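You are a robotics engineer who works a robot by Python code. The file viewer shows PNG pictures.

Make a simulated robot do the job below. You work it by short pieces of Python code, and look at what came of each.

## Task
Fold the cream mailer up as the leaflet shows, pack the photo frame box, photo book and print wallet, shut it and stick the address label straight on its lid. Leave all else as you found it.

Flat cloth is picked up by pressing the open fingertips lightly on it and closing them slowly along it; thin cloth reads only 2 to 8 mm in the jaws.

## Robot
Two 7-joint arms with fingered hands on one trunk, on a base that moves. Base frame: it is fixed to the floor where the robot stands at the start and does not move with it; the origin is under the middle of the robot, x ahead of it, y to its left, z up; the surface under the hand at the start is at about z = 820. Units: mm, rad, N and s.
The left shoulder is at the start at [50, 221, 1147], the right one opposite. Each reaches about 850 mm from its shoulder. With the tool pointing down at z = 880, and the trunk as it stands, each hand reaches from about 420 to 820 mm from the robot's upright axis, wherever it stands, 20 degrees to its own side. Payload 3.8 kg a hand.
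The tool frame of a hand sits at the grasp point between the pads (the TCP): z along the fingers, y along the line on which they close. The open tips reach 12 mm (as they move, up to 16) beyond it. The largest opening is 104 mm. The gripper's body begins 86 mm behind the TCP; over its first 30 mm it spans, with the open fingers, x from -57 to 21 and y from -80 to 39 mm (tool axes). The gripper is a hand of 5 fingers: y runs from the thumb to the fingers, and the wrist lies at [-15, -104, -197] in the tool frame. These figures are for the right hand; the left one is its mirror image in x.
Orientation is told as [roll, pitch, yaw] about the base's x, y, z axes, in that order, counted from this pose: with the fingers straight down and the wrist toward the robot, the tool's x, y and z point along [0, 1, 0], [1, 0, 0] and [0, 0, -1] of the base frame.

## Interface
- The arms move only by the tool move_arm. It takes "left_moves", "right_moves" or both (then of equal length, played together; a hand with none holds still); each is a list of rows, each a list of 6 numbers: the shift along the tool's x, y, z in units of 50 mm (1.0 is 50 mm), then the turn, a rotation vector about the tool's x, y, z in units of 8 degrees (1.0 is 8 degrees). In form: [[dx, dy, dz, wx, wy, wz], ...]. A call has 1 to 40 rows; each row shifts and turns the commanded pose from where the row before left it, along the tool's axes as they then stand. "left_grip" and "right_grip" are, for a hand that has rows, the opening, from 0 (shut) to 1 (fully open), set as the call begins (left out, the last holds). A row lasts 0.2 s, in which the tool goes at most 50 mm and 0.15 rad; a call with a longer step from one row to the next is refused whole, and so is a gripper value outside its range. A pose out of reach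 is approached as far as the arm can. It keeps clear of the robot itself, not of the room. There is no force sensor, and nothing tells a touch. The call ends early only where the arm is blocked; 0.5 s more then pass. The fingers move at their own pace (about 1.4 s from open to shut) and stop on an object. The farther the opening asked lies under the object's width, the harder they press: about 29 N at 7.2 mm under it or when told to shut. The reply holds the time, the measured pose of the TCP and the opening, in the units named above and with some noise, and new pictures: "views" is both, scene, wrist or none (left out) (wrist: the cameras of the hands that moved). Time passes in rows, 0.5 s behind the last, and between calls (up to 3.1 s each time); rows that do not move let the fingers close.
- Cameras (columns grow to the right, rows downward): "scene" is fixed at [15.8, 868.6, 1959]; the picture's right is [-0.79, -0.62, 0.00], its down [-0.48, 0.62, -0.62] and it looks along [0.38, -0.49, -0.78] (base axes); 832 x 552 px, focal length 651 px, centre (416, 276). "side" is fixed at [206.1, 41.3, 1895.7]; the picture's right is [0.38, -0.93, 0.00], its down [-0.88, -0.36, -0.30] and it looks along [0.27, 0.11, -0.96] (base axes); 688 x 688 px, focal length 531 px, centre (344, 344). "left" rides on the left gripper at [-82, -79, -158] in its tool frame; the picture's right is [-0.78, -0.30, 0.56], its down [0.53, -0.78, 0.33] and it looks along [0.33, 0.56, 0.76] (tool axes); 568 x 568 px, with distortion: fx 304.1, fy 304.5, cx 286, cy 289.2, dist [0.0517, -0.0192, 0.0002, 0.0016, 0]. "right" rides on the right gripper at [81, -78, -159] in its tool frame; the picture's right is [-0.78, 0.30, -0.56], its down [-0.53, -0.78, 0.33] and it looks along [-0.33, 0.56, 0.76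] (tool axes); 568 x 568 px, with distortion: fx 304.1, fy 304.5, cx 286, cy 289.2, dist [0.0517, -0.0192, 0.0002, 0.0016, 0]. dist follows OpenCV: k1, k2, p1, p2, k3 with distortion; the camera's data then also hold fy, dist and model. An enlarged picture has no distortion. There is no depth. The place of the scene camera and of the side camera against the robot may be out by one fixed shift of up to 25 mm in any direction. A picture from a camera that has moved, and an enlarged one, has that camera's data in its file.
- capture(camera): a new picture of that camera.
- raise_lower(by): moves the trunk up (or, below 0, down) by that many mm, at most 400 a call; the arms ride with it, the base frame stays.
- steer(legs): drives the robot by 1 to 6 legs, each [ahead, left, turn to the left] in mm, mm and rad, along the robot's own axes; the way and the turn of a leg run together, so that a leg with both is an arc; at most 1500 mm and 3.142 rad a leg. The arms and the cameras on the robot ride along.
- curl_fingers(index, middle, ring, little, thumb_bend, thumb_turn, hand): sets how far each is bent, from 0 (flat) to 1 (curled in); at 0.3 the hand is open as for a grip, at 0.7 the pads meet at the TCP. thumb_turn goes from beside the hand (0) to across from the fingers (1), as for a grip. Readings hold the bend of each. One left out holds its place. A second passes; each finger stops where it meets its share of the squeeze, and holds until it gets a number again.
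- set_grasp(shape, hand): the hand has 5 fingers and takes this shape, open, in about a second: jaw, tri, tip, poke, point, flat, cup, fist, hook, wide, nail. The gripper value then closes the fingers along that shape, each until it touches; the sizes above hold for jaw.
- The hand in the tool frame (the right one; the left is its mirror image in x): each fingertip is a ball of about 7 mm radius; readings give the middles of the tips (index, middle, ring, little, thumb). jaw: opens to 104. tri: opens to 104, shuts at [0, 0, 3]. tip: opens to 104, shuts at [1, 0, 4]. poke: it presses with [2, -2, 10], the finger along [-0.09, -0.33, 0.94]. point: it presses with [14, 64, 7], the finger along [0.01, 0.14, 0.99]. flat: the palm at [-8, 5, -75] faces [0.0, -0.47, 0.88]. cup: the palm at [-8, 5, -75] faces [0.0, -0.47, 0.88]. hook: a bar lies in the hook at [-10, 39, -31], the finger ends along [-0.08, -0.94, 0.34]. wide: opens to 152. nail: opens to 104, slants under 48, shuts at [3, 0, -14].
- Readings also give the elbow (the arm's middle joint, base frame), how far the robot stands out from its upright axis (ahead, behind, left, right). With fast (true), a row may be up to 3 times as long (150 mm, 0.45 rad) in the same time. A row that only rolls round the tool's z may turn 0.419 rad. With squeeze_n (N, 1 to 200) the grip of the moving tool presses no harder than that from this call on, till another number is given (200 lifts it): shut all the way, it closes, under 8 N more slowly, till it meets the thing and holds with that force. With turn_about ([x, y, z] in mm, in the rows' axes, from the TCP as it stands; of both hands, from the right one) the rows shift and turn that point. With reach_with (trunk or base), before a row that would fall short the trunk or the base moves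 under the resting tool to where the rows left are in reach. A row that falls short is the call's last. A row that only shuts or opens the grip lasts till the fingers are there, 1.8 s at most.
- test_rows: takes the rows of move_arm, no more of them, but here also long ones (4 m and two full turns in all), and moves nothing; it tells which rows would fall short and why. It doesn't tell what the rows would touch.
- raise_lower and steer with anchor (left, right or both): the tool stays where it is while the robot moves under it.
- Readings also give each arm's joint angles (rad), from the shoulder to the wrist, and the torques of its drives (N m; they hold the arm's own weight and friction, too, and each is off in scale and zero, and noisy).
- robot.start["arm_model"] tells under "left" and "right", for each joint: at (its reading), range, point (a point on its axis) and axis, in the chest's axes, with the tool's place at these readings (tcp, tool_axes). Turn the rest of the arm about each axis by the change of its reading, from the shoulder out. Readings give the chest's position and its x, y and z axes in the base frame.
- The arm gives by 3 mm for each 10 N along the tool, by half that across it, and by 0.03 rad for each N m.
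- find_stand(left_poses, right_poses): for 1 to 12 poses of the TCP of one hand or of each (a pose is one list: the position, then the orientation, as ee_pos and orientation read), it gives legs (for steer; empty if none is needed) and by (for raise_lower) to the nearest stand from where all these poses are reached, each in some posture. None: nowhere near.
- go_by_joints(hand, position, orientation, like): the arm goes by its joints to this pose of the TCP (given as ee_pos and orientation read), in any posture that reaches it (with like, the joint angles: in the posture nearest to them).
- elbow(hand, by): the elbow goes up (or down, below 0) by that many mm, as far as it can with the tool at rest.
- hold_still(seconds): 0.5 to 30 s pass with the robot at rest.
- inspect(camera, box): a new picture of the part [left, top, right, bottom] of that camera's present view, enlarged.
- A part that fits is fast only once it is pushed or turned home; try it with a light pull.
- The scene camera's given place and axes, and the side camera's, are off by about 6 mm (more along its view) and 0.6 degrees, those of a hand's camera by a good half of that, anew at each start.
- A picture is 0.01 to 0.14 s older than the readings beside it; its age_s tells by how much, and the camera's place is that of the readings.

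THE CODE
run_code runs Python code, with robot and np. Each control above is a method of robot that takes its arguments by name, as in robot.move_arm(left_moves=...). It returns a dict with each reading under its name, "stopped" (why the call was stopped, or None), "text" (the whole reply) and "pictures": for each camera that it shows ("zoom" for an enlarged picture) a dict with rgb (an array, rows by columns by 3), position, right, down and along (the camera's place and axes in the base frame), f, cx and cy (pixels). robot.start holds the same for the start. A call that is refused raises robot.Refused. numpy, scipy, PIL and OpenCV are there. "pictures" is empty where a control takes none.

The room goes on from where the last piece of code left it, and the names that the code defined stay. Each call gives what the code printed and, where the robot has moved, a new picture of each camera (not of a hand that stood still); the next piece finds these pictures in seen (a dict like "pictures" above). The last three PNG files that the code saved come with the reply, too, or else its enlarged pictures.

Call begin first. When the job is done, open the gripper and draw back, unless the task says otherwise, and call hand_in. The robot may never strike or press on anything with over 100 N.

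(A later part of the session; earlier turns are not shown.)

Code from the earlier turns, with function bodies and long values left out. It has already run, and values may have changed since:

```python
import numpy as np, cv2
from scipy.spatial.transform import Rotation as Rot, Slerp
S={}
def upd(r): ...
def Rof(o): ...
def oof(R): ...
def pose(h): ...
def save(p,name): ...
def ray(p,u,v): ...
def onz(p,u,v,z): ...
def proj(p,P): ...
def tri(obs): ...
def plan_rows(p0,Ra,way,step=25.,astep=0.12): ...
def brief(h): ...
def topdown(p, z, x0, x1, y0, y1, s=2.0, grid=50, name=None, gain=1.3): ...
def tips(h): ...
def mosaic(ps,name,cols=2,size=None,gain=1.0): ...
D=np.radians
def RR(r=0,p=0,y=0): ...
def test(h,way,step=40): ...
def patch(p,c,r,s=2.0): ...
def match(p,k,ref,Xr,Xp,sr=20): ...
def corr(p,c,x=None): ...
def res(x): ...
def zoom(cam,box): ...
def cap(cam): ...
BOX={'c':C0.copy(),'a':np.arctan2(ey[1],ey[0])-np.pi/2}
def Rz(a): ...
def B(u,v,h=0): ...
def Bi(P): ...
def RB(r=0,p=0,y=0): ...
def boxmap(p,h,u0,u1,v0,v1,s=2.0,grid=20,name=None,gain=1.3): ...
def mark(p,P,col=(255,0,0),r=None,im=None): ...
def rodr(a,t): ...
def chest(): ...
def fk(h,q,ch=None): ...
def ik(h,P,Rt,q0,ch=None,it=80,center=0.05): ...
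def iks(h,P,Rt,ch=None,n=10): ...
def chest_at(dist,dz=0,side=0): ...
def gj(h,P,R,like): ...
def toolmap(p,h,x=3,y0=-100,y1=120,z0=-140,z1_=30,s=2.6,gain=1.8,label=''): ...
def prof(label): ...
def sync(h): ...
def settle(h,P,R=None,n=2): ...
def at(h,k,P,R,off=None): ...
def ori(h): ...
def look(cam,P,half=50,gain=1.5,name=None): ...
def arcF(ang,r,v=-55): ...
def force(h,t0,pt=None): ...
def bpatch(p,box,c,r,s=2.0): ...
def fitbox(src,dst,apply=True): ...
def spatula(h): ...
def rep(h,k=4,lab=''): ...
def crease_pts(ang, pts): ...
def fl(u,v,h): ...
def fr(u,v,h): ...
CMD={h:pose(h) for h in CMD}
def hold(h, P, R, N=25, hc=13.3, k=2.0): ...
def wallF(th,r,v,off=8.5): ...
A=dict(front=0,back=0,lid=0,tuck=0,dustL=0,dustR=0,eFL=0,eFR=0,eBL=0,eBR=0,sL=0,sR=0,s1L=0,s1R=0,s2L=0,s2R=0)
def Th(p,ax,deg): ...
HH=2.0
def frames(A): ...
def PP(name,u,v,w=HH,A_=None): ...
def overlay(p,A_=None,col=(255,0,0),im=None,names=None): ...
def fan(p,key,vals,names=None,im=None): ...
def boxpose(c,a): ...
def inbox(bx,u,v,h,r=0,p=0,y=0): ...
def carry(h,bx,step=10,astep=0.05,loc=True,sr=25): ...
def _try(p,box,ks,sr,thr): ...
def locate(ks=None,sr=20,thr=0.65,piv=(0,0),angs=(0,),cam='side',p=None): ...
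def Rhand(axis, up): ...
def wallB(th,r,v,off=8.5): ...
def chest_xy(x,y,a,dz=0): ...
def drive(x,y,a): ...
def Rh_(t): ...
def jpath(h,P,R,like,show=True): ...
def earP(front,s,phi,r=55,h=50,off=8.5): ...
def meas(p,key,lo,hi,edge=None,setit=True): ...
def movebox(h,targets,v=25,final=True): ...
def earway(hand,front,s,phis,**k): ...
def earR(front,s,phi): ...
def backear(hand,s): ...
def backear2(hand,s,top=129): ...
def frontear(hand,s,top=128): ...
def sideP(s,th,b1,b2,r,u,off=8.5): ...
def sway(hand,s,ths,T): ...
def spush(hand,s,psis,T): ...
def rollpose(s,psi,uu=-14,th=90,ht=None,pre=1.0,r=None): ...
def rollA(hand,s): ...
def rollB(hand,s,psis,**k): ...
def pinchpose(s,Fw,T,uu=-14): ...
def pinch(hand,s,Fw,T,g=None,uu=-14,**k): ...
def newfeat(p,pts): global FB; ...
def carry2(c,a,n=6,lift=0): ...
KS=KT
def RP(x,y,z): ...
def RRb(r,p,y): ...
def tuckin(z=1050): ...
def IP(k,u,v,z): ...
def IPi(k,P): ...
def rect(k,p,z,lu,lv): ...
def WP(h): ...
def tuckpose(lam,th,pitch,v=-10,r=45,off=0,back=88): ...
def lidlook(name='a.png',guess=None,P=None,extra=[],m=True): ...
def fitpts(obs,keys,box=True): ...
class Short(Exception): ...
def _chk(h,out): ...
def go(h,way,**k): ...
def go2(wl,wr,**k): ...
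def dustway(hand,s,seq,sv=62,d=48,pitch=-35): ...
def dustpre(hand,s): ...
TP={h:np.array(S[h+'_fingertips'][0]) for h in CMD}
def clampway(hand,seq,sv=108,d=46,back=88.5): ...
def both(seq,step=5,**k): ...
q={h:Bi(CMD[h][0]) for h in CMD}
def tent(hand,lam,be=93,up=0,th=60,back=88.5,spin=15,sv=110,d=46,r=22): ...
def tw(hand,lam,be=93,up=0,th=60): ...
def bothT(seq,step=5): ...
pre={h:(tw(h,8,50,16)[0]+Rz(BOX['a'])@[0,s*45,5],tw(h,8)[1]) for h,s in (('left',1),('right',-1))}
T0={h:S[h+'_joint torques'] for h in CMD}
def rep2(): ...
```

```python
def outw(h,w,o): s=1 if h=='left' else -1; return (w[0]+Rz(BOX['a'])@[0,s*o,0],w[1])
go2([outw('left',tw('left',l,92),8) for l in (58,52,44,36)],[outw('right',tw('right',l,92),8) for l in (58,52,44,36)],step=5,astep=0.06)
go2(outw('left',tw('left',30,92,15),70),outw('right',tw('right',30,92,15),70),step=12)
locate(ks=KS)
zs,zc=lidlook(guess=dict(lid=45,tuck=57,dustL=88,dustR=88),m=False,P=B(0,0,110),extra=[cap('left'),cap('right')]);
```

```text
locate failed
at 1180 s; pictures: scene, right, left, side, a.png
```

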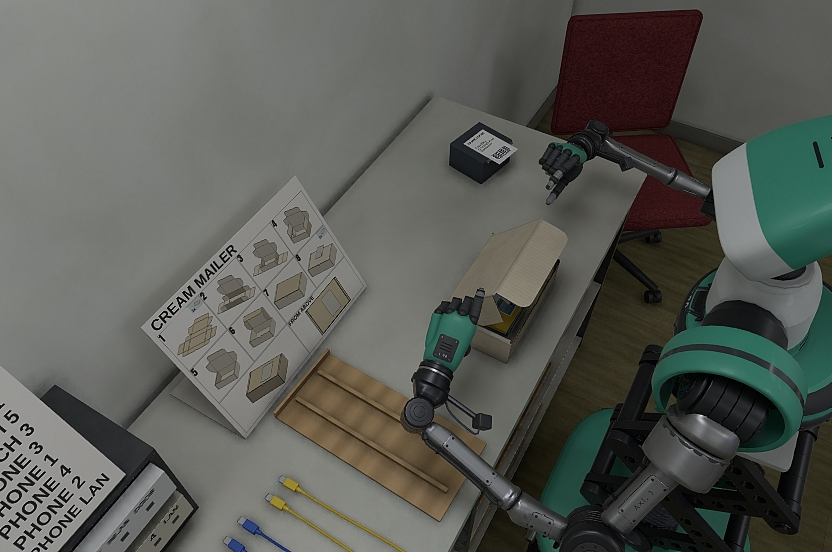

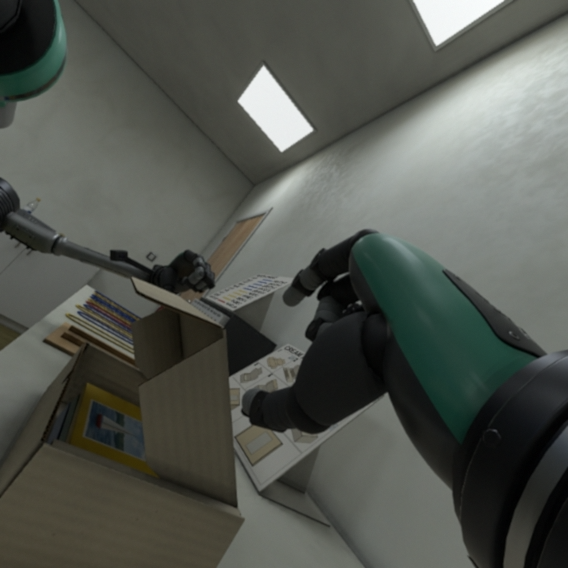

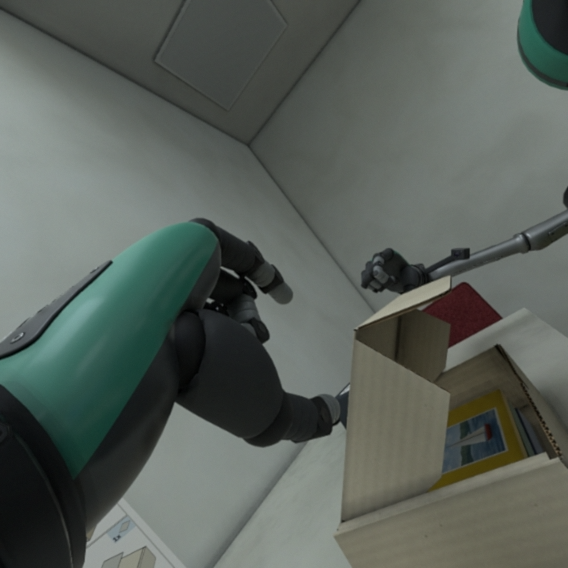

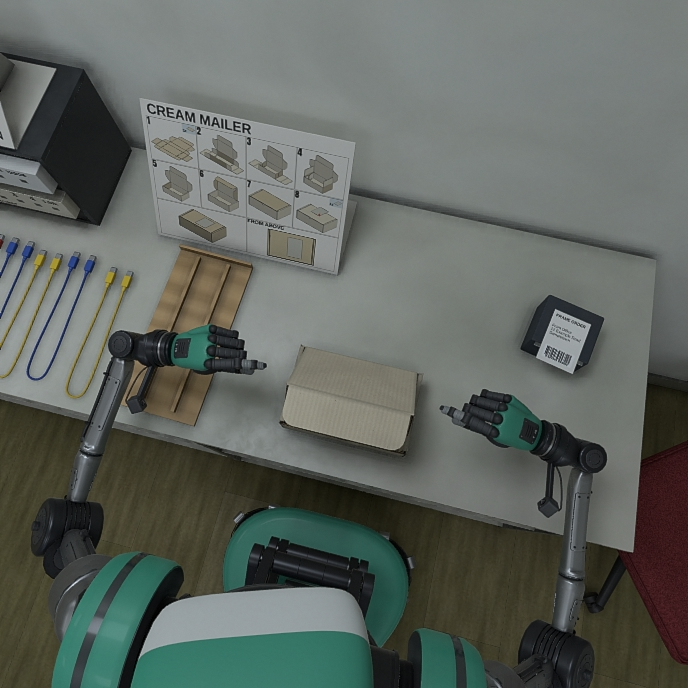

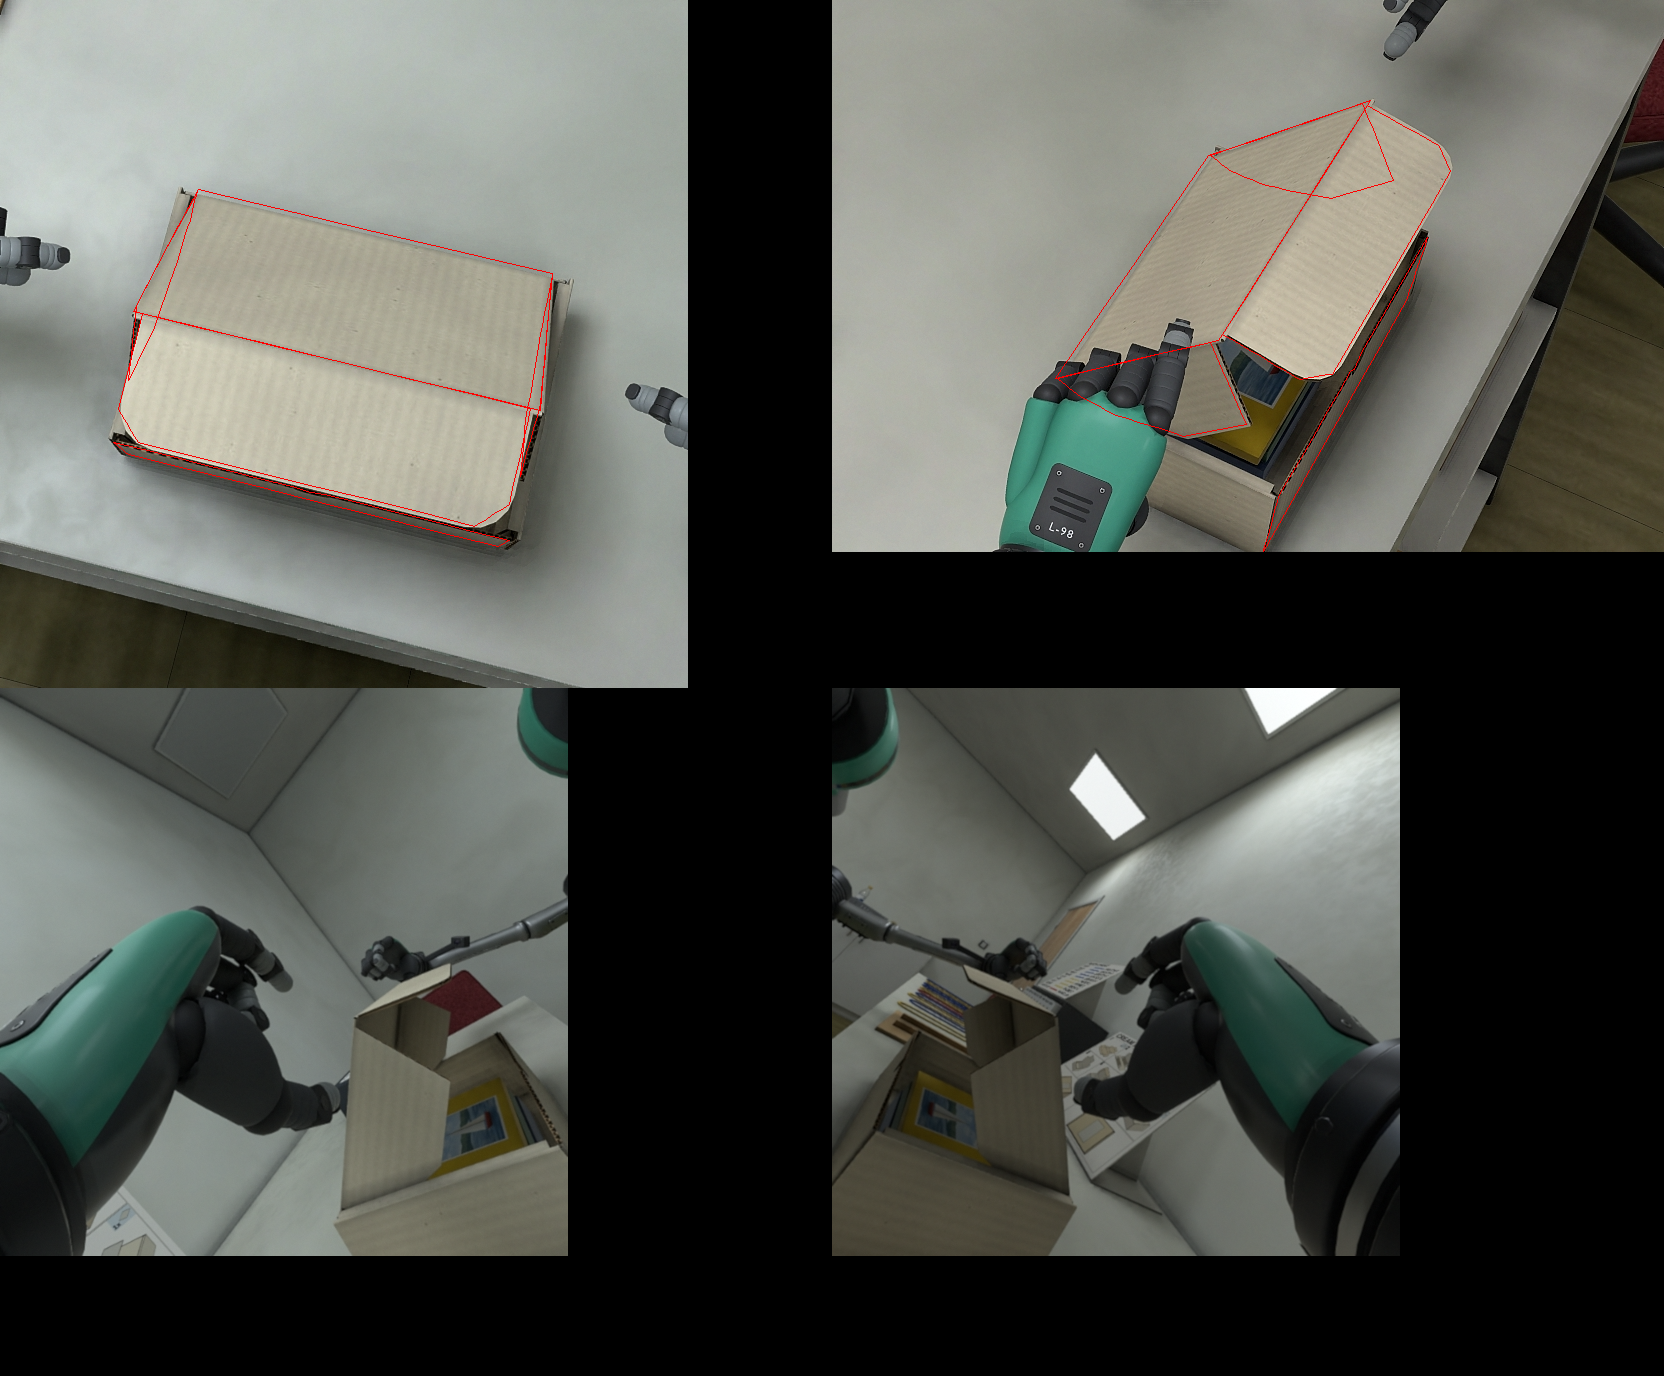

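```python
A.update(back=89,lid=44.5,tuck=57)
go2((B(-60,270,215),RB(0,-25,-85)),(B(-70,-270,215),RB(0,-20,70)),step=20)
upd(robot.set_grasp(shape='jaw',hand='left')); upd(robot.set_grasp(shape='point',hand='right'))
q=B(-525,0); drive(q[0],q[1],np.degrees(BOX['a']))
TP['right']=np.array(S['right_fingertips'][0]); print(TP['right'])
def tpush(lam,th,r=43,off=8.3,v=0,back=89):
    P=PP('tuck',306+r,v,HH-off,{**A,'back':back,'lid':lam,'tuck':th})
    return at('right',0,P,RB(0,np.interp(lam+th,[100,165],[-8,-35]),25),TP['right'])
SEQT=[(45,57),(47,66),(50,76),(53,86),(56,95),(59,102),(63,104),(67,104),(71,103)]
print(test('right',[tpush(44,57,off=40)]+[tpush(*a) for a in SEQT])[:300].split('\n')[0])
Rbr=RB(0,0,-88); wb=[(B(110,230,200),Rbr),(B(112,0,140),Rbr),(B(105,0,53),Rbr),(B(94,0,53),Rbr)]
print(test('left',wb)[:300].split('\n')[0])
p=look('side',B(0,0,73),200,gain=1); boxmap(p,73,-130,130,-170,170,s=3.5,name='m.png',gain=1.4)
```

```text
drive None [-113.9, 42.2, 0.143]
[14.4 62.3 -0.2]
right hand would fall short: row 3, 4, 5, 6, 7, 8, 9, 10 (row 3: joint 4 at its end (1 is at the shoulder); short by 5.0 mm and 0.035 rad; another posture of the arm reaches the last pose; with reach_with the robot looks for a place from which the rows are in reach)
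every row is in reach
at 1186 s; pictures: scene, right, left, side, m.png
```

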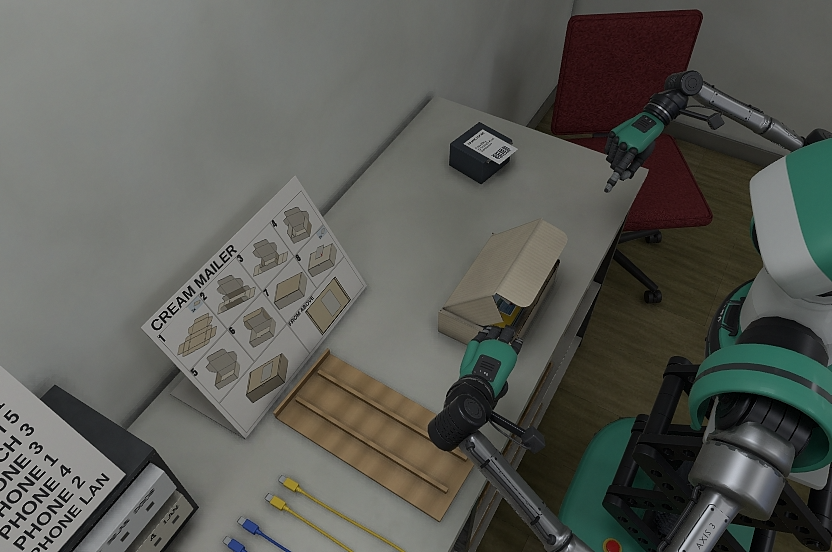

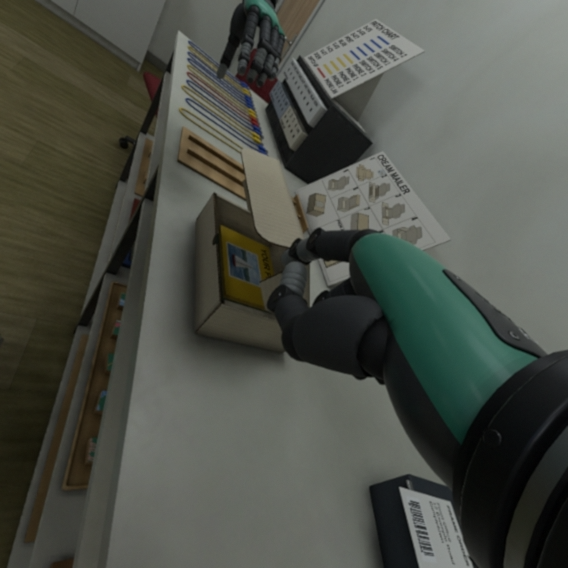

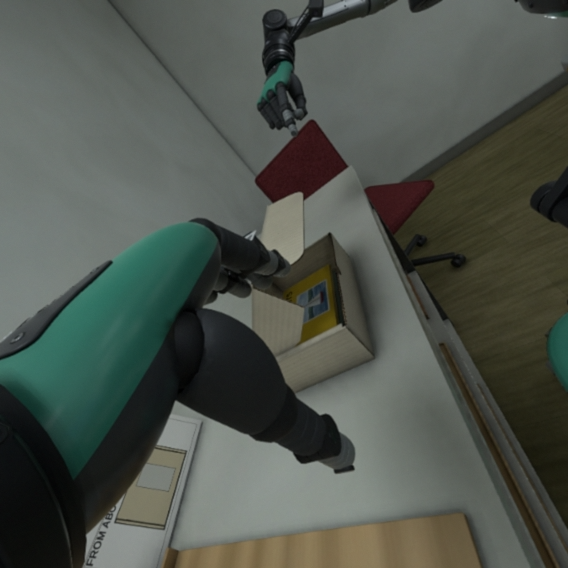

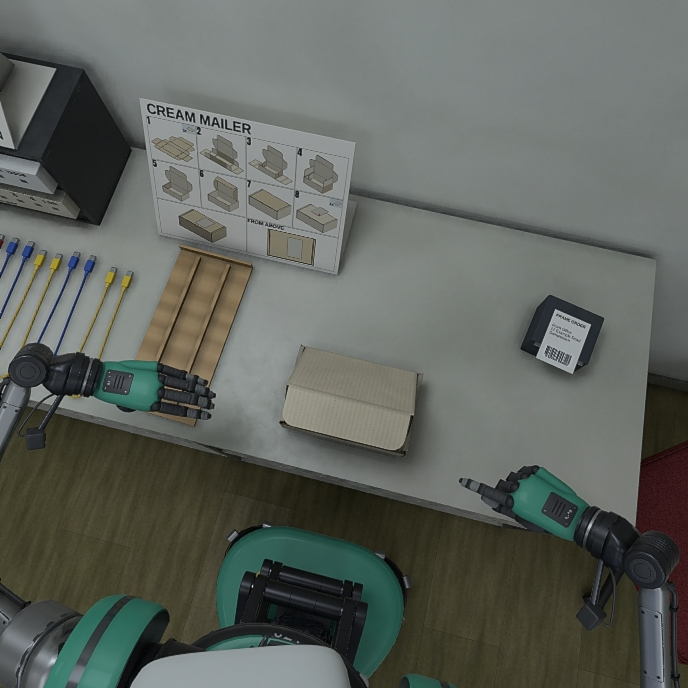

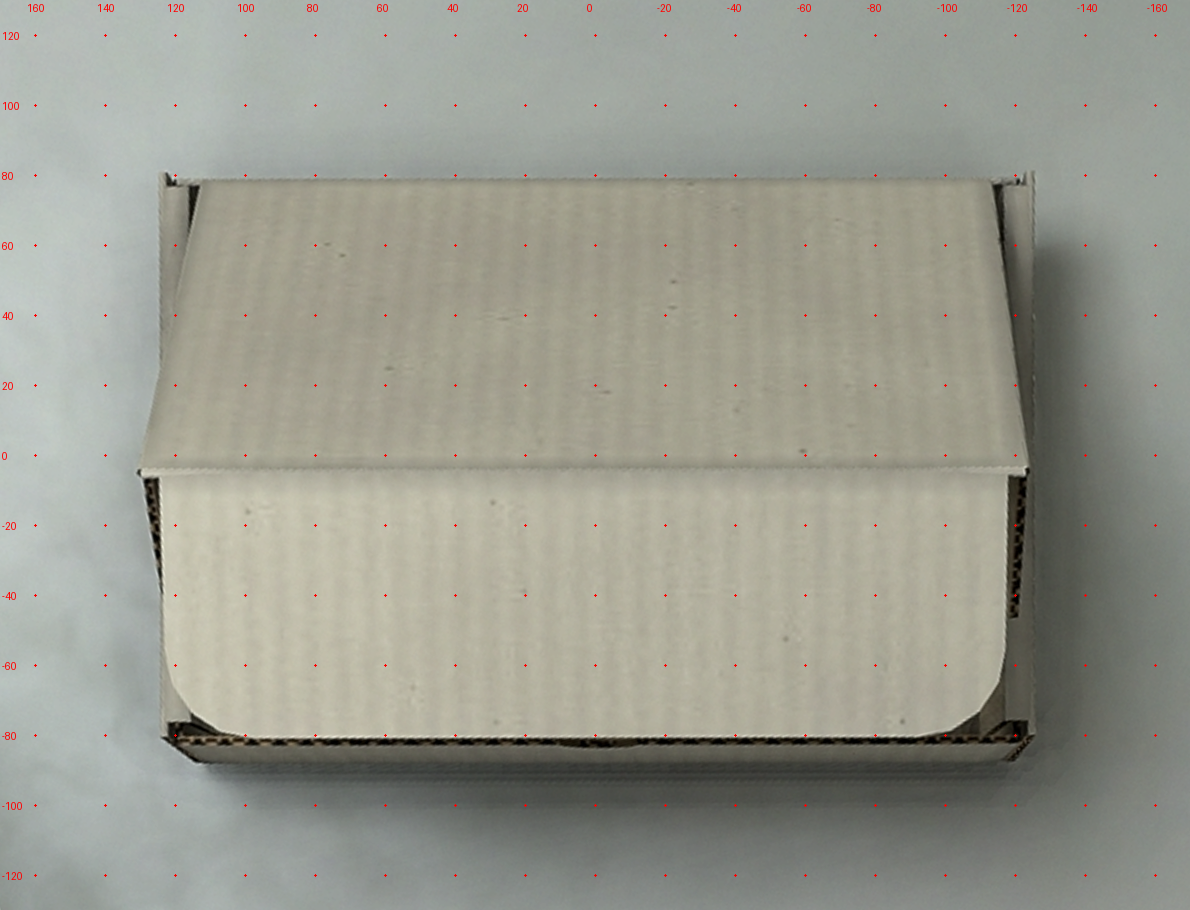

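```python
KT=newfeat(p,[(-80,-122,73),(79,-121,73),(-80,122,73),(79,121,73)]); KS=KT; KB=[KT[1],KT[3]]
A.update(back=90.3,lid=43.5)
upd(robot.raise_lower(by=80)); 
for h in CMD: CMD[h]=pose(h)
q=B(-550,0); drive(q[0],q[1],np.degrees(BOX['a']))
def tpush(lam,th,r=43,off=8.3,v=0,back=89.5):
    P=PP('tuck',306+r,v,HH-off,{**A,'back':back,'lid':lam,'tuck':th})
    return at('right',0,P,RB(0,np.interp(lam+th,[100,165],[-8,-30]),28),TP['right'])
print(test('right',[tpush(44,57,off=40)]+[tpush(*a) for a in SEQT])[:300].split('\n')[0])
print(test('left',wb)[:300].split('\n')[0]); print(S['chest position'])
```

```text
drive None [-139.9, 31.8, 0.146]
every row is in reach
left hand would fall short: row 1, 2, 3, 4 (row 1: the arm is stretched; short by 38.0 mm and 0.052 rad; the last pose is in reach with the trunk moved by -200.0 mm; with reach_with the robot looks for a place from which the rows are in reach)
[-154.3, 29.8, 1233.4]
at 1189 s; pictures: scene, right, left, side
```

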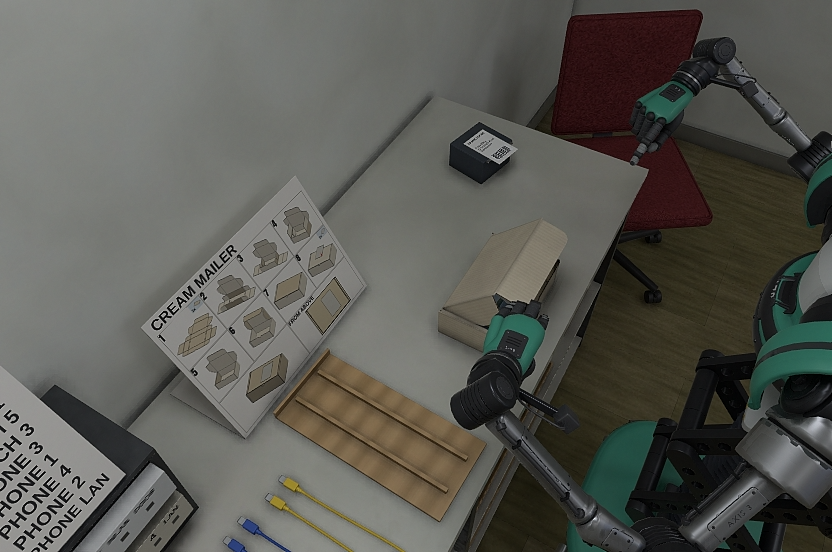

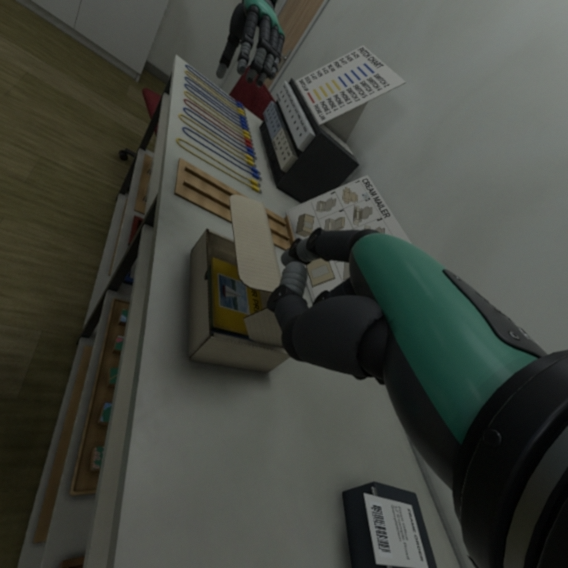

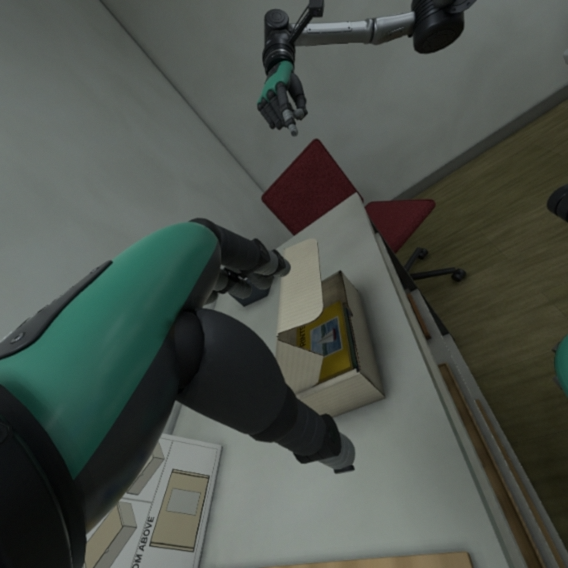

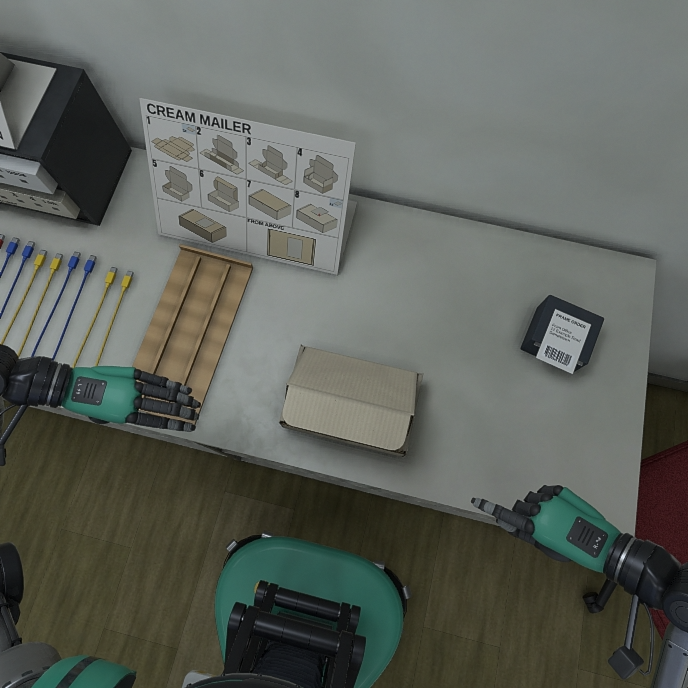

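```python
q=B(-530,25); drive(q[0],q[1],np.degrees(BOX['a'])-14)
wb=[(B(60,120,250),RB(0,0,-80)),(B(108,10,190),Rbr),(B(110,0,130),Rbr),(B(105,0,53),Rbr),(B(94,0,53),Rbr)]
print(test('right',[tpush(44,57,off=40)]+[tpush(*a) for a in SEQT])[:300].split('\n')[0])
print(test('left',wb)[:300].split('\n')[0]); print(S['chest position'],Bi(pose('left')[0]),Bi(pose('right')[0]))
```

```text
drive None [-127.2, 60.3, -0.11]
every row is in reach
every row is in reach
[-138.3, 61.8, 1234.1] [-70.4 182.1 294.5] [-215.6 -334.1  295.1]
at 1191 s; pictures: scene, right, left, side
```

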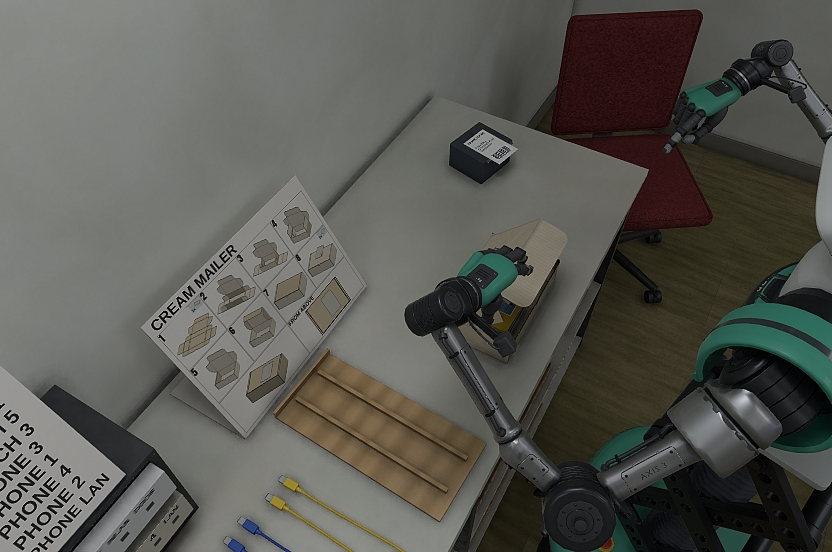

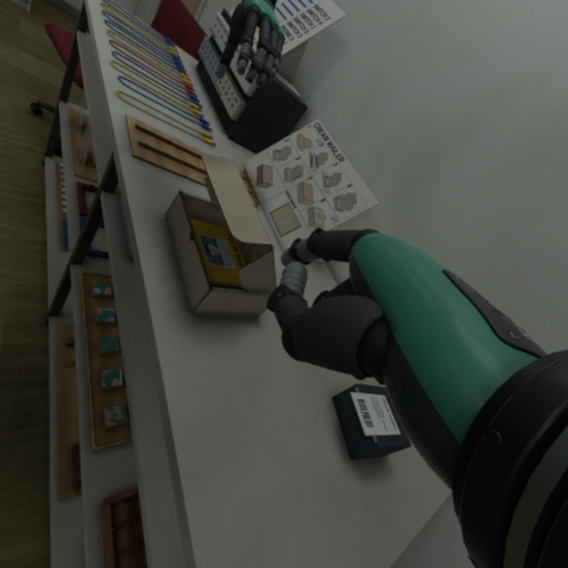

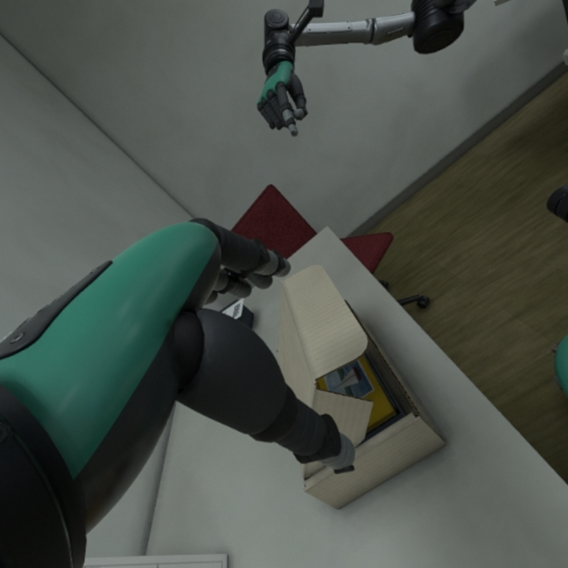

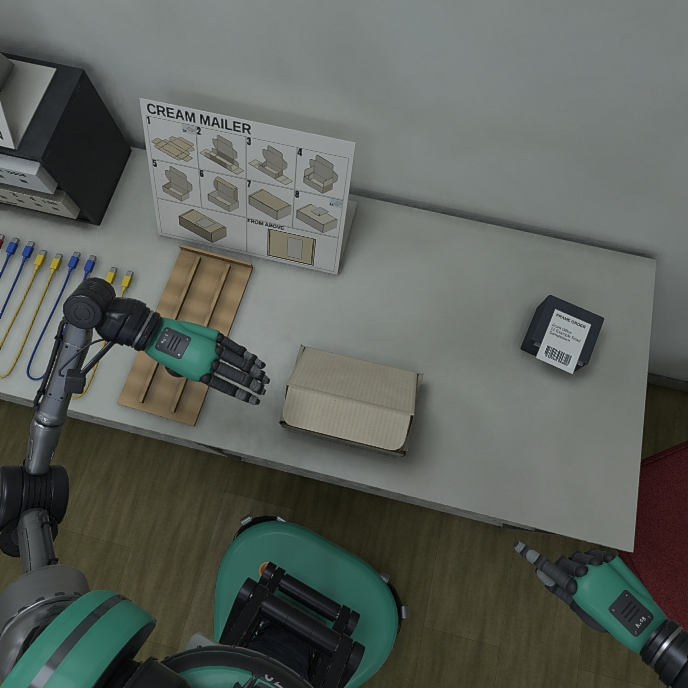

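```python
go('left',wb[:3],grip=1.0,step=20); go('left',wb[3:4],step=12); settle('left',*wb[3]); go('left',wb[4:],step=3); print(Bi(tips('left')))
tl=S['left_joint torques']
go('right',[at('right',0,B(-130,-120,290),RB(0,-8,40),TP['right']),tpush(44,57,off=45)],step=22); go('right',tpush(44,57,off=18),step=8); settle('right',*tpush(44,57,off=18)); t0=S['right_joint torques']
go('right',[tpush(*a) for a in SEQT[:4]],step=4,astep=0.05); rep('right',0); print('brace',force('left',tl))
locate(ks=KB,sr=12)
zs,zc=lidlook(guess=dict(back=89.5,lid=53,tuck=86),m=False,P=B(0,0,110),extra=[cap('left'),cap('right')]);
```

```text
[[ 90.7 -59.4  50.4]
 [106.7 -60.   49.1]
 [124.6 -60.   53. ]
 [139.  -56.8  72.2]
 [ 92.4  57.5  52. ]]
 [-76.9   0.4 146.1] F [-4.7 -2.3 -0.5] [13.5, 61.8, -0.2] [ -0.  -21.5  27.9]
brace [-0.8 -0.3  0.2]
locate failed
at 1210 s; pictures: scene, right, left, side, a.png
```

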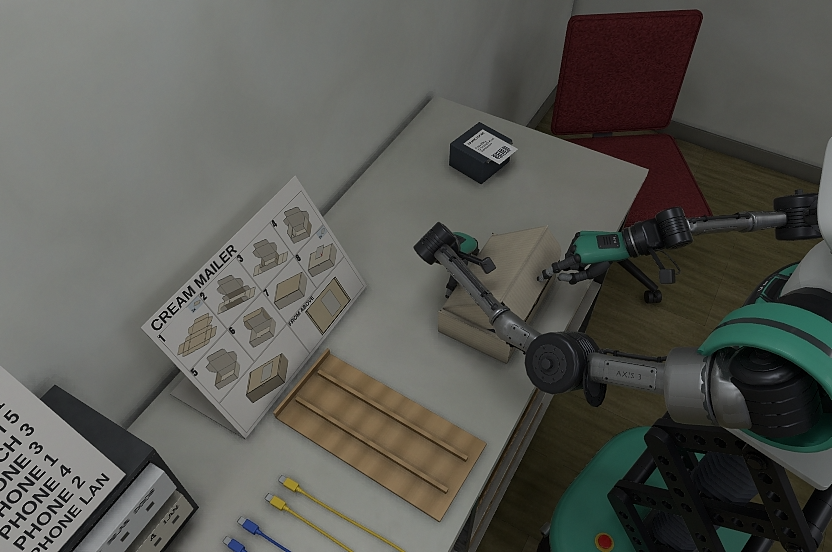

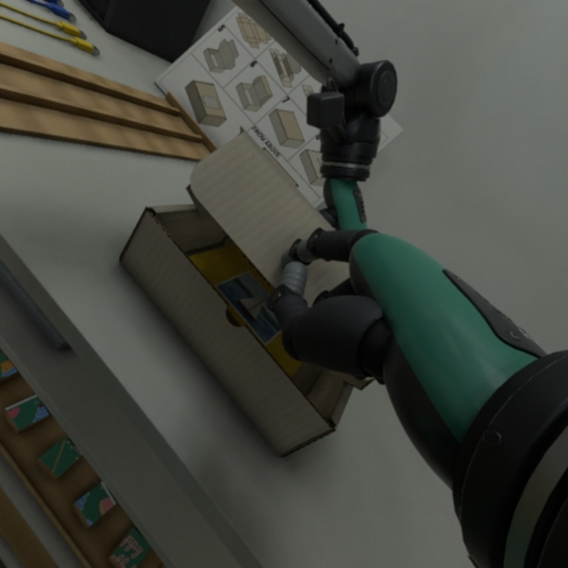

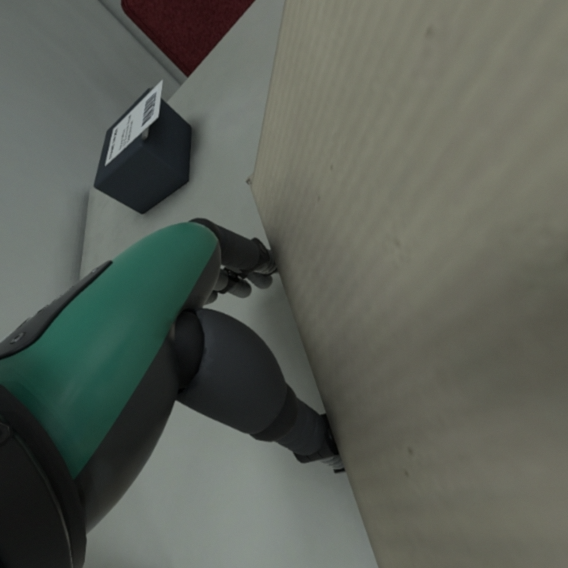

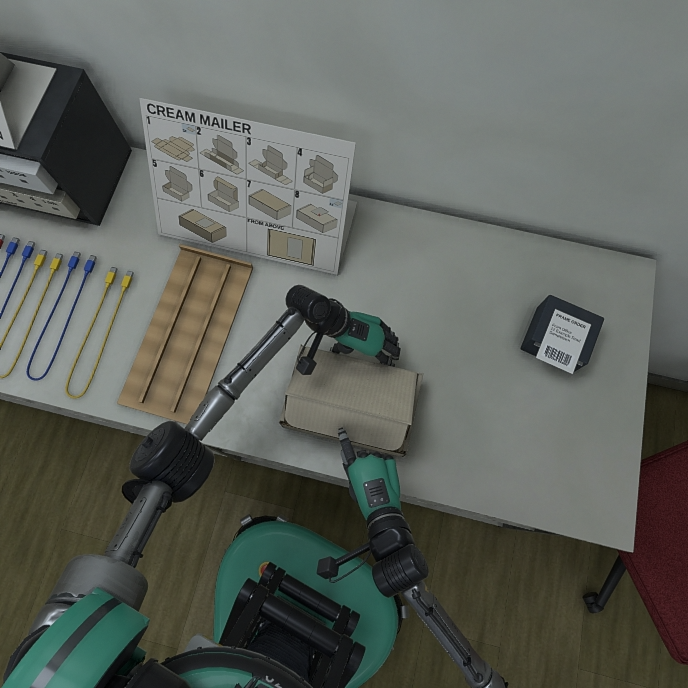

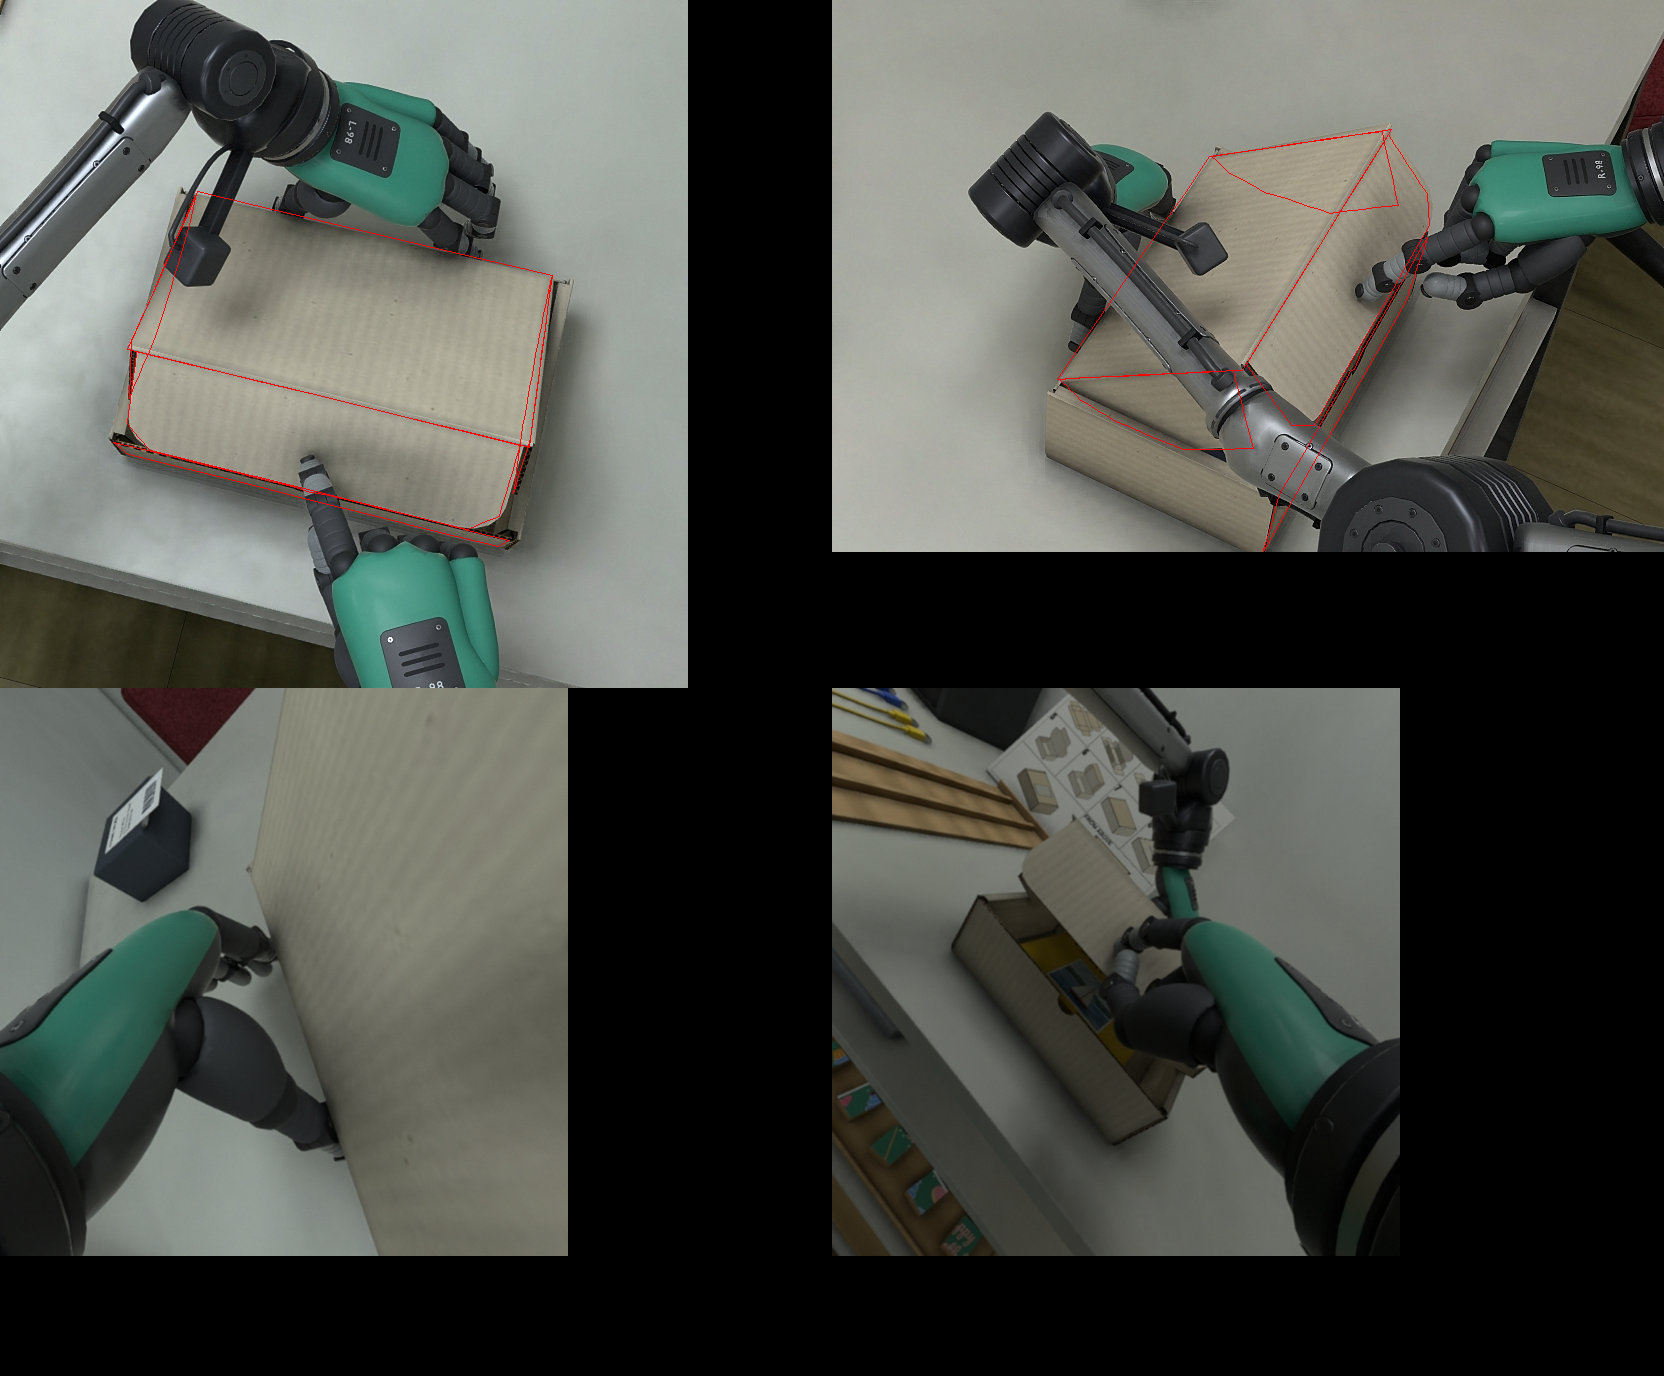

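```python
go('right',[tpush(*a) for a in ((56,95),(59,102),(61,103))],step=3,astep=0.05); rep('right',0); print('brace',force('left',tl))
locate(ks=KS,sr=12)
zs,zc=lidlook(guess=dict(lid=61,tuck=102),m=False,P=B(-20,0,90),extra=[look('side',B(-78,70,80),55),look('right',B(-78,70,80),60,gain=1.8)]);
```

```text
[-76.1  -0.4 116.1] F [-12.9  -7.4   2.3] [14.1, 62.0, -0.6] [ -0.2 -29.8  28.2]
brace [-1.5 -0.1  0.1]
locate failed
at 1213 s; pictures: scene, right, side, a.png
```

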